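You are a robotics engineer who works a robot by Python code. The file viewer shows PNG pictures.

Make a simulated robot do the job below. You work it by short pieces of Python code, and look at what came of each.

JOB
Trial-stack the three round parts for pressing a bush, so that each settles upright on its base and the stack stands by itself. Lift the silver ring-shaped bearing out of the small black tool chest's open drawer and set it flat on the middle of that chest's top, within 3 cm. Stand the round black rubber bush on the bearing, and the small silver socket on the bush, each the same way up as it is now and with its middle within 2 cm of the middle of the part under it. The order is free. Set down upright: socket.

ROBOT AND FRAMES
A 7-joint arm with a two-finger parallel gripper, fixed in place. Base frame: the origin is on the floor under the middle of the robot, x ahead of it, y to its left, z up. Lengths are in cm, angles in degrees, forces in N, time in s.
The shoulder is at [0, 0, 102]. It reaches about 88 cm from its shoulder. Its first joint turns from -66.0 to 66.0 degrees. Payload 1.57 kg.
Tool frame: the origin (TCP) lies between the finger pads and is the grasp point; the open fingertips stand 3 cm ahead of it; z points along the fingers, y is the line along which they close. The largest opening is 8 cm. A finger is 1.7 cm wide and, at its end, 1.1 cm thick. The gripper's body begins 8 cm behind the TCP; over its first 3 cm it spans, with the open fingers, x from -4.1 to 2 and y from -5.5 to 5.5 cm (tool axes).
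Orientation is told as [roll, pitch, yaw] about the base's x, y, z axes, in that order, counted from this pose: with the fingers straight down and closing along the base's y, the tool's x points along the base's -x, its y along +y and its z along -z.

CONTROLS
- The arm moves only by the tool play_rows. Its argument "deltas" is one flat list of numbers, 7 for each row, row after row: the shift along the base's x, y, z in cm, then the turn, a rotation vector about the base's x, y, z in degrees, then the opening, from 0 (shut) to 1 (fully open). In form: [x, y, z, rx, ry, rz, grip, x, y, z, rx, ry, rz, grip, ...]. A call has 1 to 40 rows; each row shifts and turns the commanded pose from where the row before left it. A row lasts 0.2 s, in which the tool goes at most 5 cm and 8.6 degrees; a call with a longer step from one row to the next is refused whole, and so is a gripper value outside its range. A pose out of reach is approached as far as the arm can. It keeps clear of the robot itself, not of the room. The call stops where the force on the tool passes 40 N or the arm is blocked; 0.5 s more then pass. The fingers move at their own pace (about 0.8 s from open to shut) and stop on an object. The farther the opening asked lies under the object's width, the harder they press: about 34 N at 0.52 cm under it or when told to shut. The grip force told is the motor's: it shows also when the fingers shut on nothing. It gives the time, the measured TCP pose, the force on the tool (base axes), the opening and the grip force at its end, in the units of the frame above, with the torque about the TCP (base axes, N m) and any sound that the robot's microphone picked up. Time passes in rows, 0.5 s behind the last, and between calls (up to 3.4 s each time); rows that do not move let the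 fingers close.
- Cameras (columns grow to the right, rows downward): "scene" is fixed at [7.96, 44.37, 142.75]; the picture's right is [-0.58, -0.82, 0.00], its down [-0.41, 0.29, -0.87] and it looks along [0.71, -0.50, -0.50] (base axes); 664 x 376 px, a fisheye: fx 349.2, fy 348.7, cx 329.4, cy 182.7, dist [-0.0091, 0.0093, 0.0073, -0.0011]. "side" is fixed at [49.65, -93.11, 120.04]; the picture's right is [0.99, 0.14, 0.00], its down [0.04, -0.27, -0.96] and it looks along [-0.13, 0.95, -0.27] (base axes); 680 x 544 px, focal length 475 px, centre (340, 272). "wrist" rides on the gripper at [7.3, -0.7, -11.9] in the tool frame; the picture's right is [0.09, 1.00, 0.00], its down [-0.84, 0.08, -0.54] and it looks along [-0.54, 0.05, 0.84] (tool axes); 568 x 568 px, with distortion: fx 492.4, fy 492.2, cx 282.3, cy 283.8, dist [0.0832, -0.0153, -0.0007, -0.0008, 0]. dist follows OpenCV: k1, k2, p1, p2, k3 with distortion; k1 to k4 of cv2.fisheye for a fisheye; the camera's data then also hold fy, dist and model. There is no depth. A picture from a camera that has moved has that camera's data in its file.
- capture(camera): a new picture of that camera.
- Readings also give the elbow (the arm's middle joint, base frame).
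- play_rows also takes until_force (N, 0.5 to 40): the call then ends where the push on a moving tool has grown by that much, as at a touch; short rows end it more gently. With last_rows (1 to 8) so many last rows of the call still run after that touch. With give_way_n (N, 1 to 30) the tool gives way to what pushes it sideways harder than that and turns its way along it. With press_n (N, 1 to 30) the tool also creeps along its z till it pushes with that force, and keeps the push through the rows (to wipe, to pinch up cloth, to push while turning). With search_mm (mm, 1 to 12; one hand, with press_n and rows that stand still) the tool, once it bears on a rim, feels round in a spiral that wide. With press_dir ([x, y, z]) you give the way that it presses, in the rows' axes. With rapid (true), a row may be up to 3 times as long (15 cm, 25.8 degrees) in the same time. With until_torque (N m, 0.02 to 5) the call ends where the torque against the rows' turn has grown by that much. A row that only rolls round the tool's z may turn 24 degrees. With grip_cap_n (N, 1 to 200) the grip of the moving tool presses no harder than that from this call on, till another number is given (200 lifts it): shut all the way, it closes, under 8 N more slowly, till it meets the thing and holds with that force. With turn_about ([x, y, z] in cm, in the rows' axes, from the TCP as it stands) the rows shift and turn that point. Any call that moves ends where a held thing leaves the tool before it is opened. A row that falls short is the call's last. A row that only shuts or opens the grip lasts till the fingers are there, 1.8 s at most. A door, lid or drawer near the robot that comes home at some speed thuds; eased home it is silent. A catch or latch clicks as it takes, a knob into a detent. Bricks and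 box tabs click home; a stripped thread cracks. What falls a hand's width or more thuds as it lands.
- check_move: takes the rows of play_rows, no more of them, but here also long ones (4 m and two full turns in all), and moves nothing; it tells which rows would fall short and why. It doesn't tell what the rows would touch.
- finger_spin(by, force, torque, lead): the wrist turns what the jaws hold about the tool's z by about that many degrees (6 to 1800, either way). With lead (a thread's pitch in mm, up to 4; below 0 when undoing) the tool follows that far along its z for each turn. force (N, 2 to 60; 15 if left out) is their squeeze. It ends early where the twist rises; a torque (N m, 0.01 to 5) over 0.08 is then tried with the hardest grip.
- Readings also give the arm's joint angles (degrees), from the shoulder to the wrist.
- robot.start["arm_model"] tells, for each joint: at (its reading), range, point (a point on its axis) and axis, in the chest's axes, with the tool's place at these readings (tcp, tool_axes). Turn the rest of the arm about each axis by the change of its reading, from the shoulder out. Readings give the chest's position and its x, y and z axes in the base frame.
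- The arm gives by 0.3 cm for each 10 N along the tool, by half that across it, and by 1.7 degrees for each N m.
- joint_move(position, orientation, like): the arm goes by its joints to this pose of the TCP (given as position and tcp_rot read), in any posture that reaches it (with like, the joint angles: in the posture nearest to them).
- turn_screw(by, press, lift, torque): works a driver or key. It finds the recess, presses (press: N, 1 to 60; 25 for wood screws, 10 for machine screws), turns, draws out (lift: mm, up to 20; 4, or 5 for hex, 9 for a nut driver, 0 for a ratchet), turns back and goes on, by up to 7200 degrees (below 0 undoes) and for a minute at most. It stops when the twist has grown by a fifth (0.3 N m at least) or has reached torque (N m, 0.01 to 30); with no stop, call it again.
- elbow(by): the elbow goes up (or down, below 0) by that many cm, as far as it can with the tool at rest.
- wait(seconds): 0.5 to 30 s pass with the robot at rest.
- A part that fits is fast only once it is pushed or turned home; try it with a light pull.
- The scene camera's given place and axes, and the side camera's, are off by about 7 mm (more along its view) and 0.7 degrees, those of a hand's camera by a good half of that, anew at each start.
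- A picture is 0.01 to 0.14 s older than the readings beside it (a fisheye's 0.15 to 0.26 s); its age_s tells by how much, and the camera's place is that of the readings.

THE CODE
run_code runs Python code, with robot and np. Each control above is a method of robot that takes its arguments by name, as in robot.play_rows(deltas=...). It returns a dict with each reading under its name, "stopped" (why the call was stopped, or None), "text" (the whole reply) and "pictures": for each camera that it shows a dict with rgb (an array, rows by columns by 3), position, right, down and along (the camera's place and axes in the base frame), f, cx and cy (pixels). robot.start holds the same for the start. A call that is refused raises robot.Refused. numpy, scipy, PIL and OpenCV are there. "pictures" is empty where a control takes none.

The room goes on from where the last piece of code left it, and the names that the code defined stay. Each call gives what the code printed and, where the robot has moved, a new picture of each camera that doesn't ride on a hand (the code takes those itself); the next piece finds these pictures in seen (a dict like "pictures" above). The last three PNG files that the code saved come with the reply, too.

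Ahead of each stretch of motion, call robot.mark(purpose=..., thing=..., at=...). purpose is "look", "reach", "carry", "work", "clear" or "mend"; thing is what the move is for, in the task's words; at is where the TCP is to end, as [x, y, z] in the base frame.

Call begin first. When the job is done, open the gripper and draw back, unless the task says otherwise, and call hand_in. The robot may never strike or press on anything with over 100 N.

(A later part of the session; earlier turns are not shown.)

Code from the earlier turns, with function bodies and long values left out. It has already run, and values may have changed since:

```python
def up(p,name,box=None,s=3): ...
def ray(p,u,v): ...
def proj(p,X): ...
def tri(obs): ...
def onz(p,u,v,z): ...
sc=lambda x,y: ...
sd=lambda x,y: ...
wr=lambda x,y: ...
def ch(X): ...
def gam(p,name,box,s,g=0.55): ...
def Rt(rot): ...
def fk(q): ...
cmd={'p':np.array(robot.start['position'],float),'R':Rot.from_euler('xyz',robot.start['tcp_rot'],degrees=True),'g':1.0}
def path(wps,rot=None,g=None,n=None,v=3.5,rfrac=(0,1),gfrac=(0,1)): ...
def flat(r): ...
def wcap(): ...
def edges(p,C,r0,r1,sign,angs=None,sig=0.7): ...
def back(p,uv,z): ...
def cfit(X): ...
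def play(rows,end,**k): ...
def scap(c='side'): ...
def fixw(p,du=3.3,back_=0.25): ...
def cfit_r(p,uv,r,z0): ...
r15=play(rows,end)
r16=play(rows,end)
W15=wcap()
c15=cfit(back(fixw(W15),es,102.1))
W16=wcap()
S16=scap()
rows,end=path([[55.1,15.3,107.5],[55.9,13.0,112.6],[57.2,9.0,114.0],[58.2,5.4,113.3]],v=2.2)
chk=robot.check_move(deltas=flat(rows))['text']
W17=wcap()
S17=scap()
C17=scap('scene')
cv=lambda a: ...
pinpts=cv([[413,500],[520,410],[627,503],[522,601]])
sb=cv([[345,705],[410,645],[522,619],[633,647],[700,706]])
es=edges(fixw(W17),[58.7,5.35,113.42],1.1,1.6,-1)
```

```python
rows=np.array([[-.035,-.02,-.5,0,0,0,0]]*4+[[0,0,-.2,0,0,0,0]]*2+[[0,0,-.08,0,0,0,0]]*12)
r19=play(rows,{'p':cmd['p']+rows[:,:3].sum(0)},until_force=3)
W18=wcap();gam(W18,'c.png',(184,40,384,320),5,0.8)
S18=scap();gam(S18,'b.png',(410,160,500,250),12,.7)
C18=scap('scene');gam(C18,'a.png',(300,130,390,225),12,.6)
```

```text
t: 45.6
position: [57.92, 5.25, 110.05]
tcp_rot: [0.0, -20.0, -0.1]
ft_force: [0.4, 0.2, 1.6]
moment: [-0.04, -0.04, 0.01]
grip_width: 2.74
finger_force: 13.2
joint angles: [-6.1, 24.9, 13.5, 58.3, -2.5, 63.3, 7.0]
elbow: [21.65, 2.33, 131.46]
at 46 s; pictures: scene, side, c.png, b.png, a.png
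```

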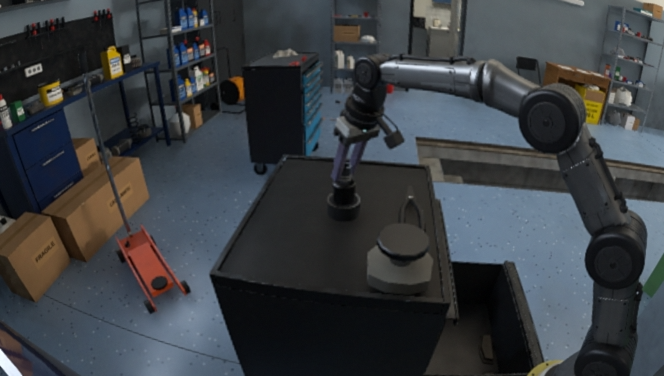

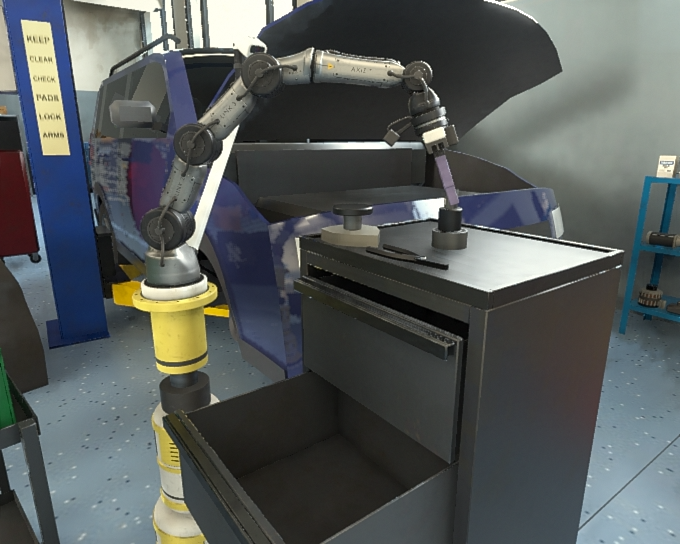

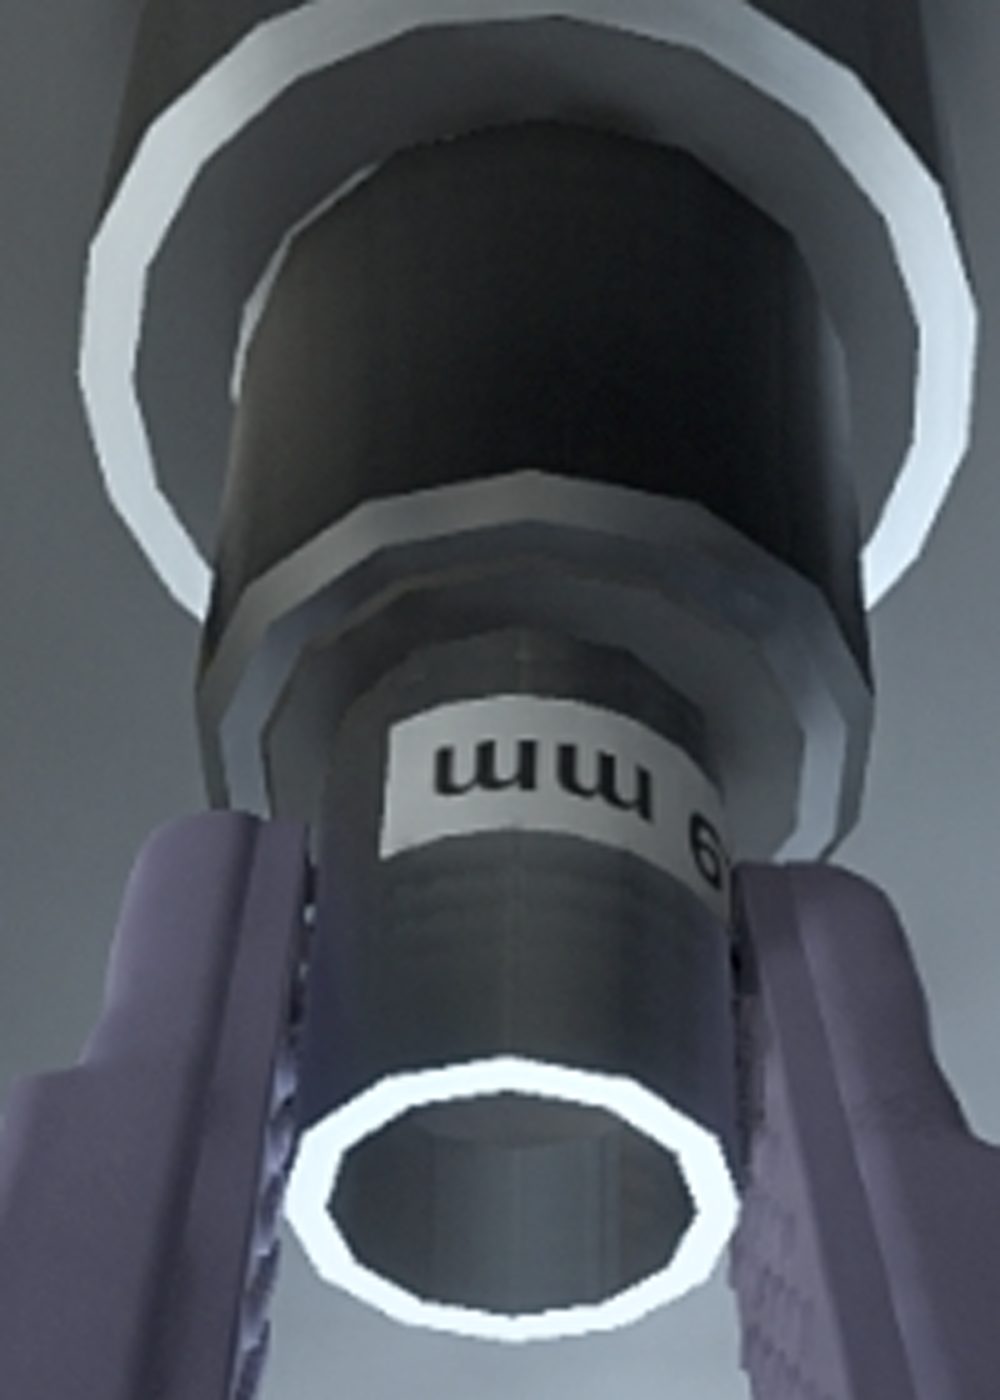

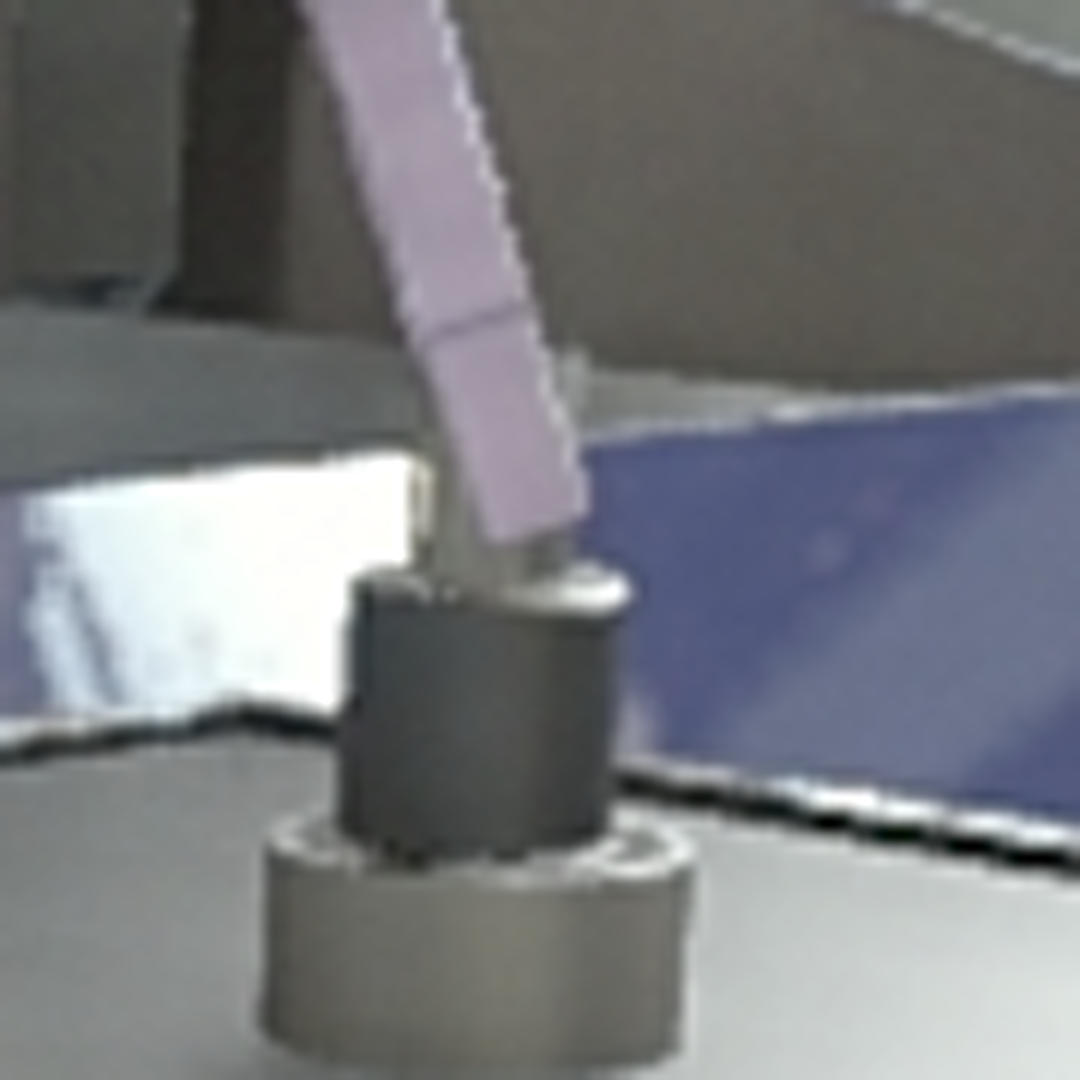

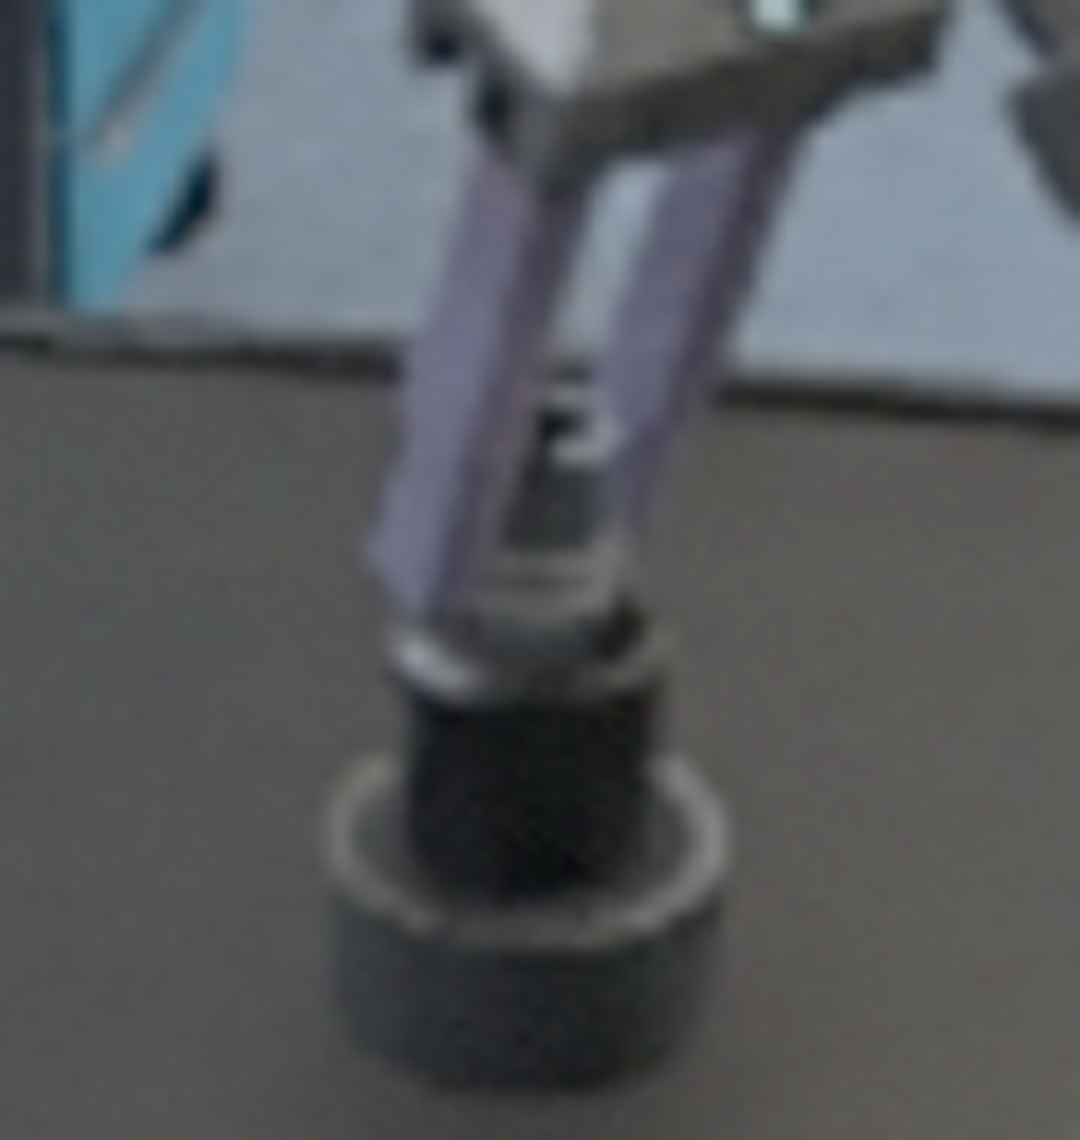

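```python
w=robot.wait(seconds=0.5);print(w['text'])
fz=w.get('mean force',w['ft_force'])[2]
if fz>0.0:
    robot.mark(purpose='clear',thing='small silver socket',at=[50,5.25,121])
    r20=play(np.array([[0,0,0,0,0,0,.64]]),{'g':.64})
W19=wcap();gam(W19,'c.png',(184,40,384,320),5,0.8)
S19=scap();gam(S19,'b.png',(410,160,500,250),12,.7)
```

```text
t: 46.1
position: [57.92, 5.25, 110.05]
tcp_rot: [-0.1, -20.0, -0.1]
ft_force: [0.9, 0.9, 1.9]
mean force: [-0.19, -0.13, 1.75]
moment: [-0.01, -0.01, -0.01]
grip_width: 2.74
finger_force: 13.6
joint angles: [-6.1, 24.9, 13.5, 58.3, -2.5, 63.3, 7.0]
elbow: [21.65, 2.33, 131.46]
chest position: [0.05, 0.02, 102.01]
chest axes: [[1.0, 0.0, 0.0], [0.0, 1.0, 0.0], [0.0, 0.0, 1.0]]
t: 46.7
position: [57.92, 5.3, 109.88]
tcp_rot: [-0.1, -20.0, -0.1]
ft_force: [-0.1, -0.4, 0.8]
mean force: [-0.11, 0.1, 0.64]
moment: [0.0, -0.03, -0.01]
grip_width: 5.1
finger_force: 0.1
joint angles: [-6.1, 24.9, 13.7, 58.5, -2.5, 63.0, 7.0]
elbow: [21.65, 2.33, 131.46]
at 47 s; pictures: scene, side, c.png, b.png
```

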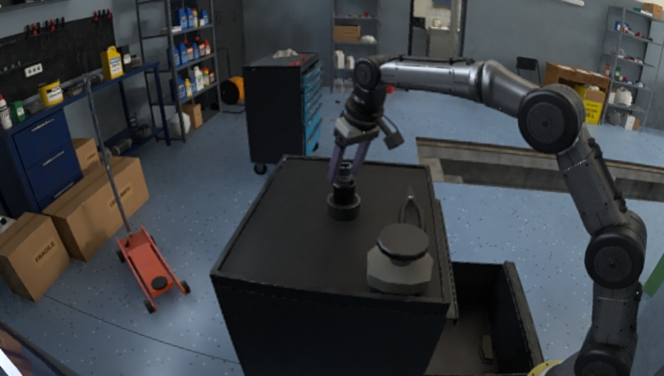

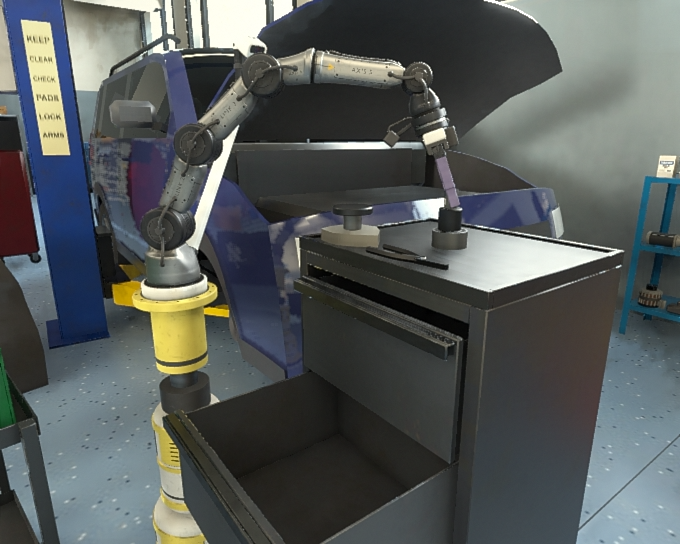

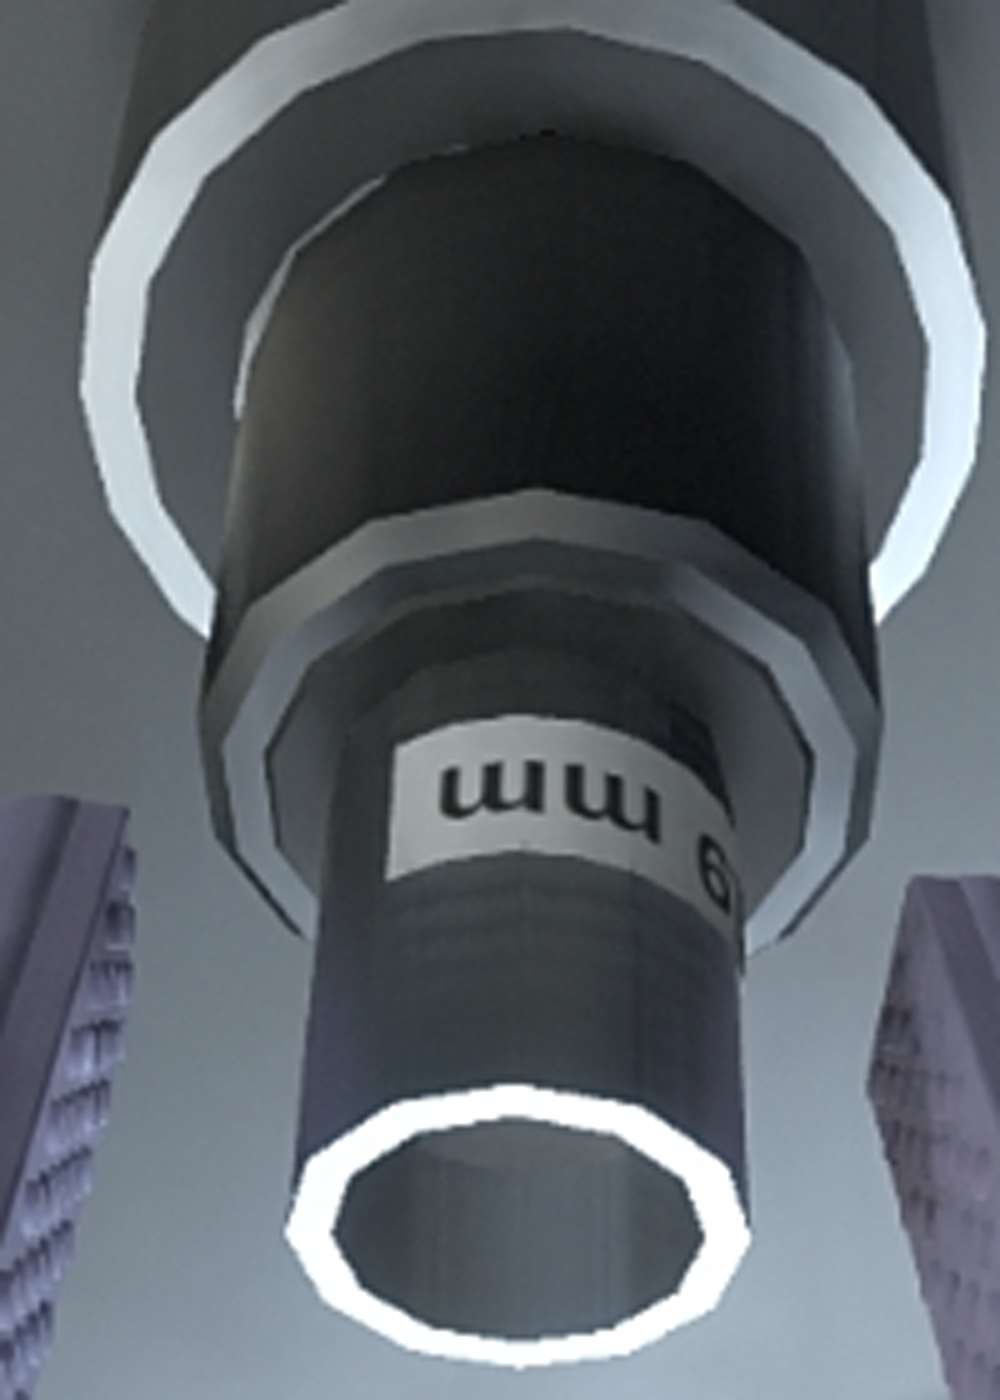

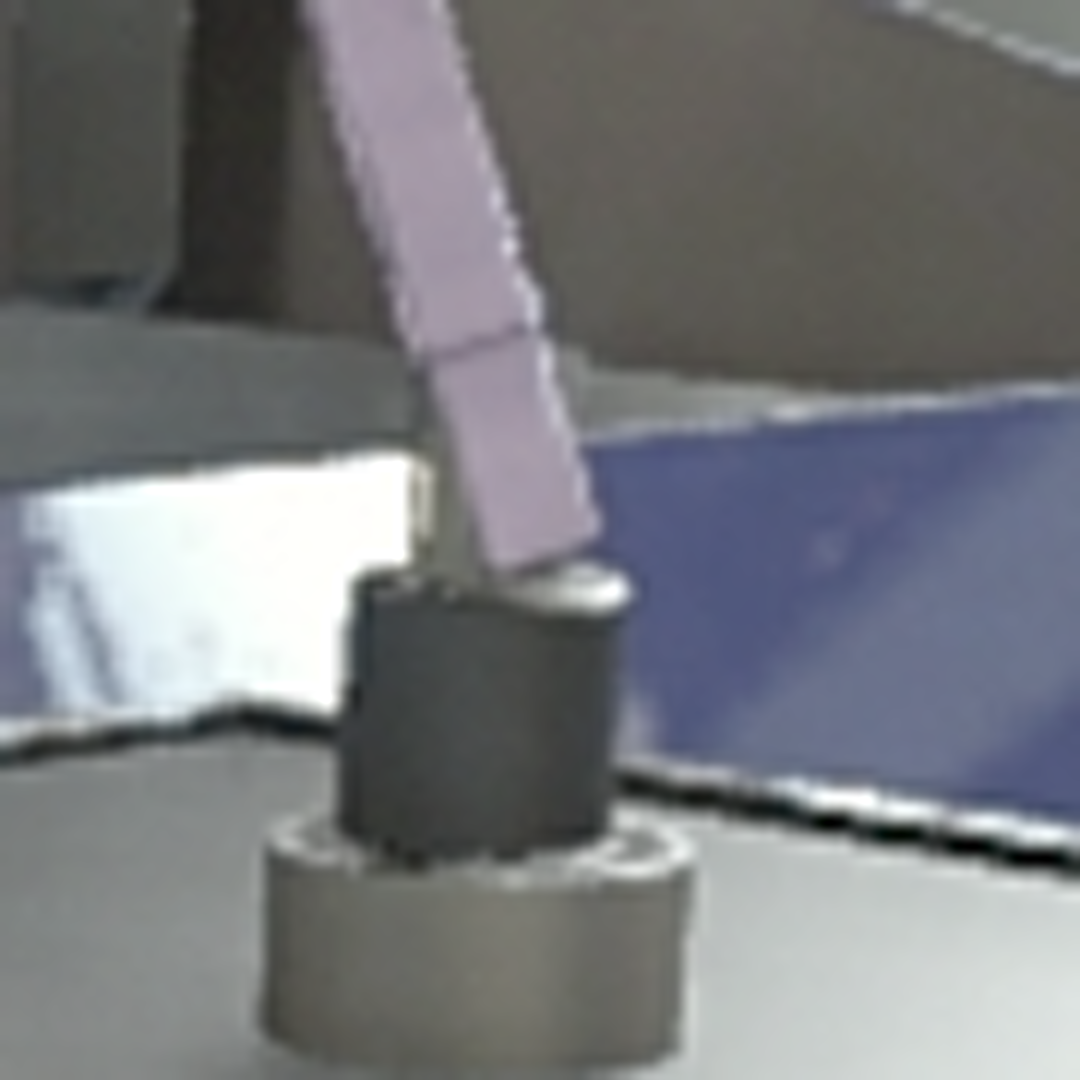

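```python
cmd['p']=np.array(r20['position'],float)
rows,end=path([[56.0,5.3,115.2],[49,5.3,122.5]],g=1.0,gfrac=(0,.5),v=2.5)
chk=robot.check_move(deltas=flat(rows))['text'];print(chk)
assert chk=='every row is in reach'
robot.mark(purpose='clear',thing='small silver socket',at=[49,5.3,122.5])
r21=play(rows,end)
W20=wcap();gam(W20,'c.png',(0,0,568,568),2,0.8)
S20=scap();gam(S20,'b.png',(405,170,495,260),12,.7)
C20=scap('scene');gam(C20,'a.png',(190,130,570,376),4,.7)
eb=edges(fixw(W20),[58.65,5.25,101.7],3.3,4.0,-1,angs=np.arange(70,290,4));print('bearing',cfit(back(fixw(W20),eb,101.7)))
es=edges(fixw(W20),[58.5,5.25,110.05],1.1,1.8,-1);print('socket top',cfit(back(fixw(W20),es,110.05)))
```

```text
every row is in reach
t: 48.8
position: [49.16, 5.42, 122.69]
tcp_rot: [-0.1, -20.2, -0.2]
ft_force: [0.3, 0.1, -1.0]
moment: [0.01, 0.03, 0.01]
grip_width: 8.0
finger_force: 0.0
joint angles: [-7.4, 13.3, 7.7, 60.5, -2.7, 78.5, 7.7]
elbow: [13.53, 1.62, 136.49]
bearing (array([58.7  ,  5.175,  3.56 ]), 0.01)
socket top (array([58.427,  5.276,  1.365]), 0.012)
at 49 s; pictures: scene, side, c.png, b.png, a.png
```

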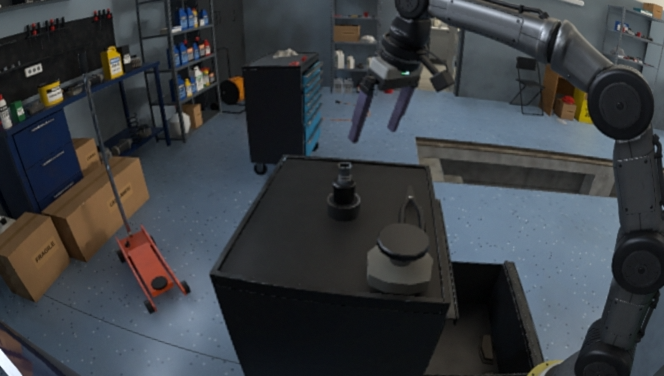

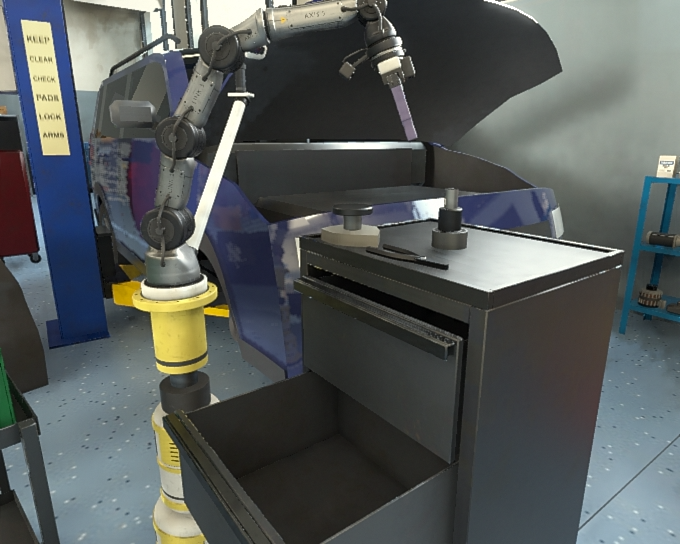

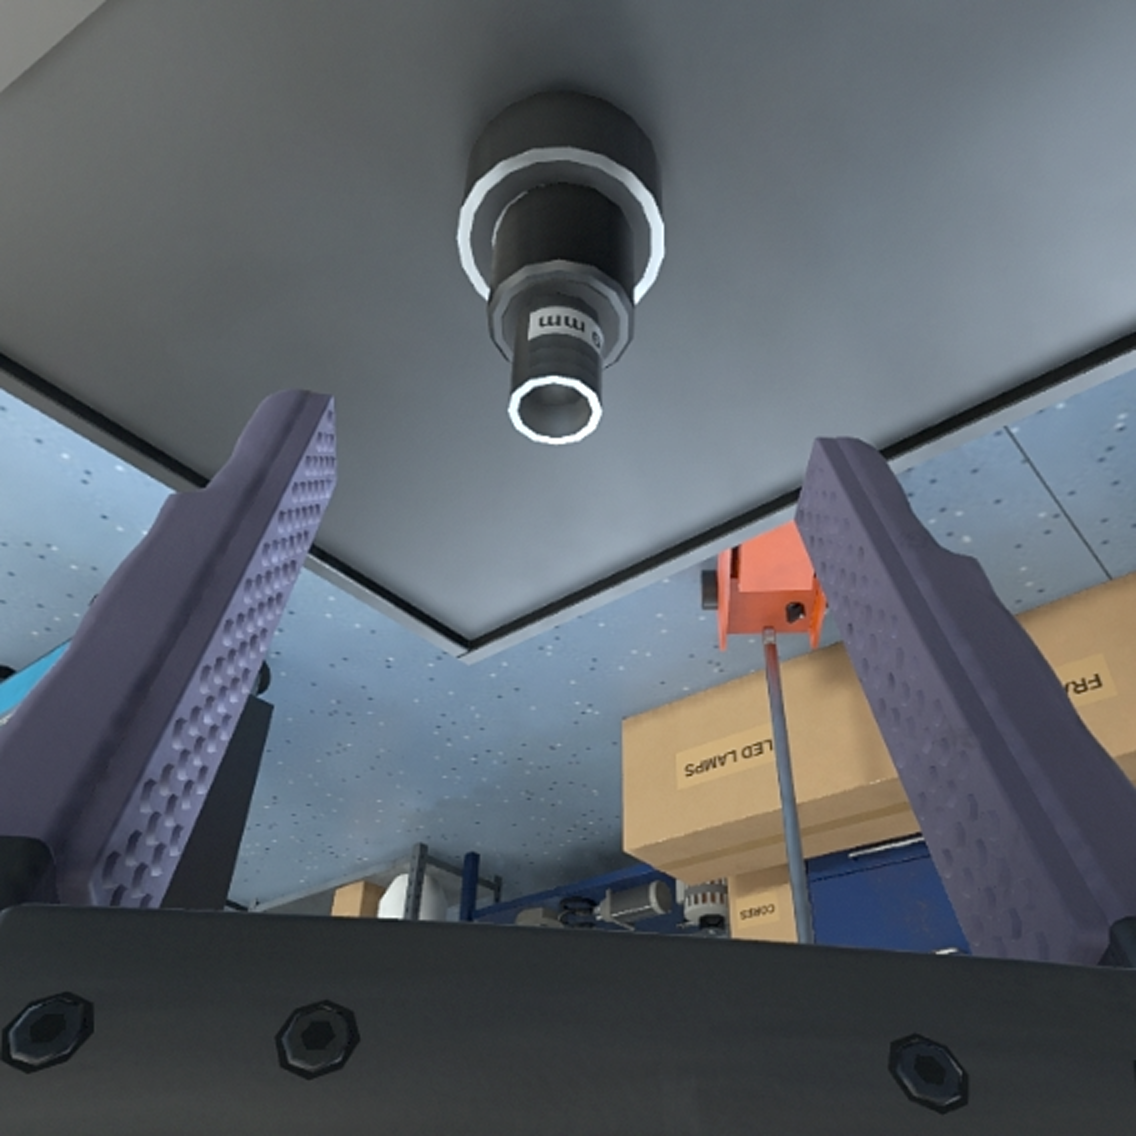

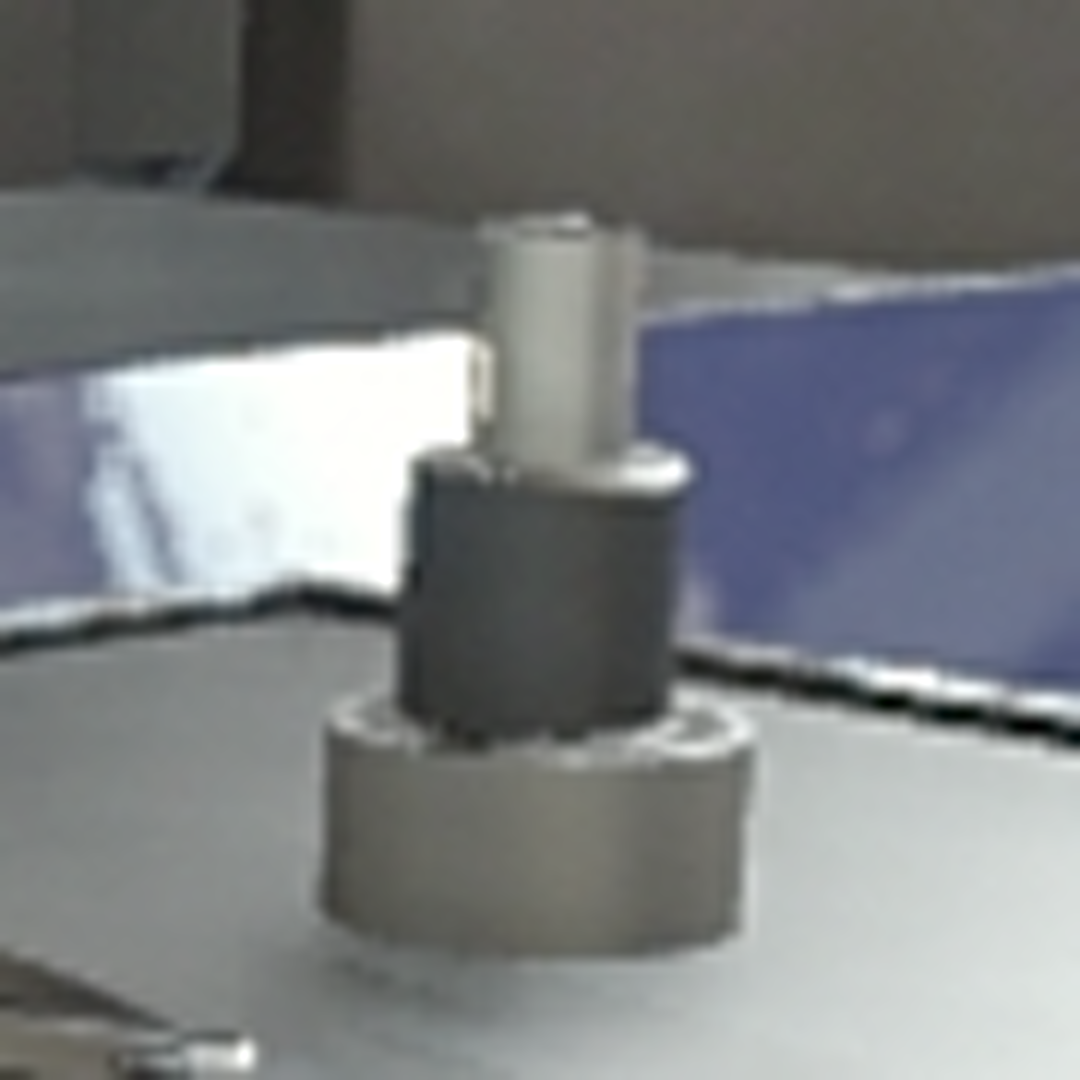

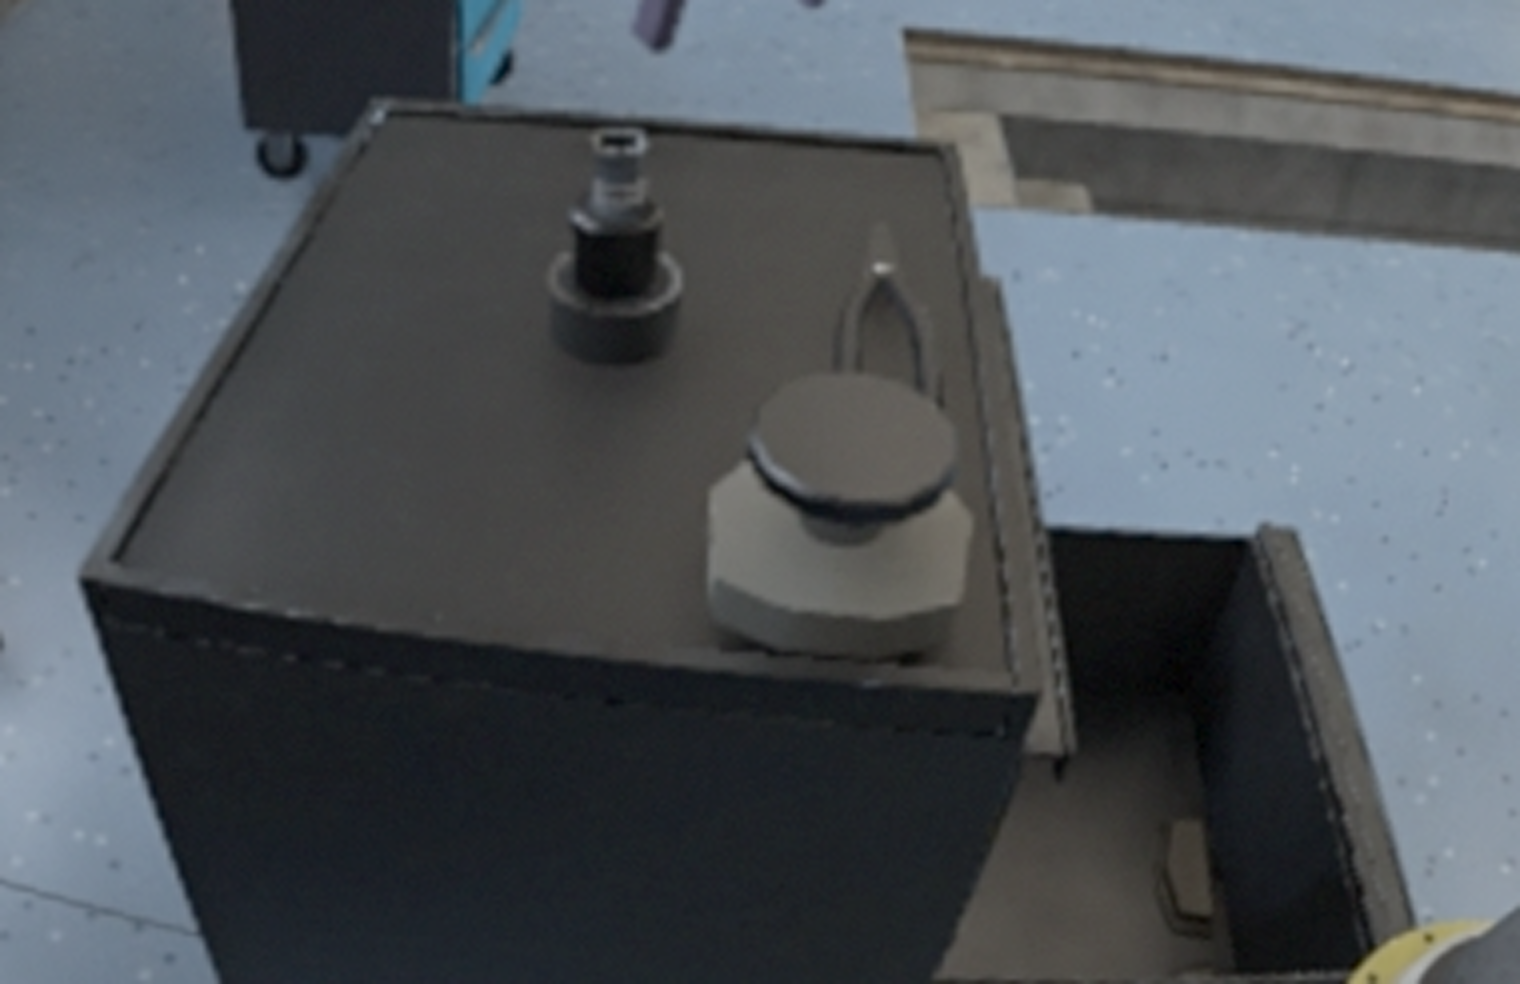

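Request:
hand_in()

```text
Handed in.
```

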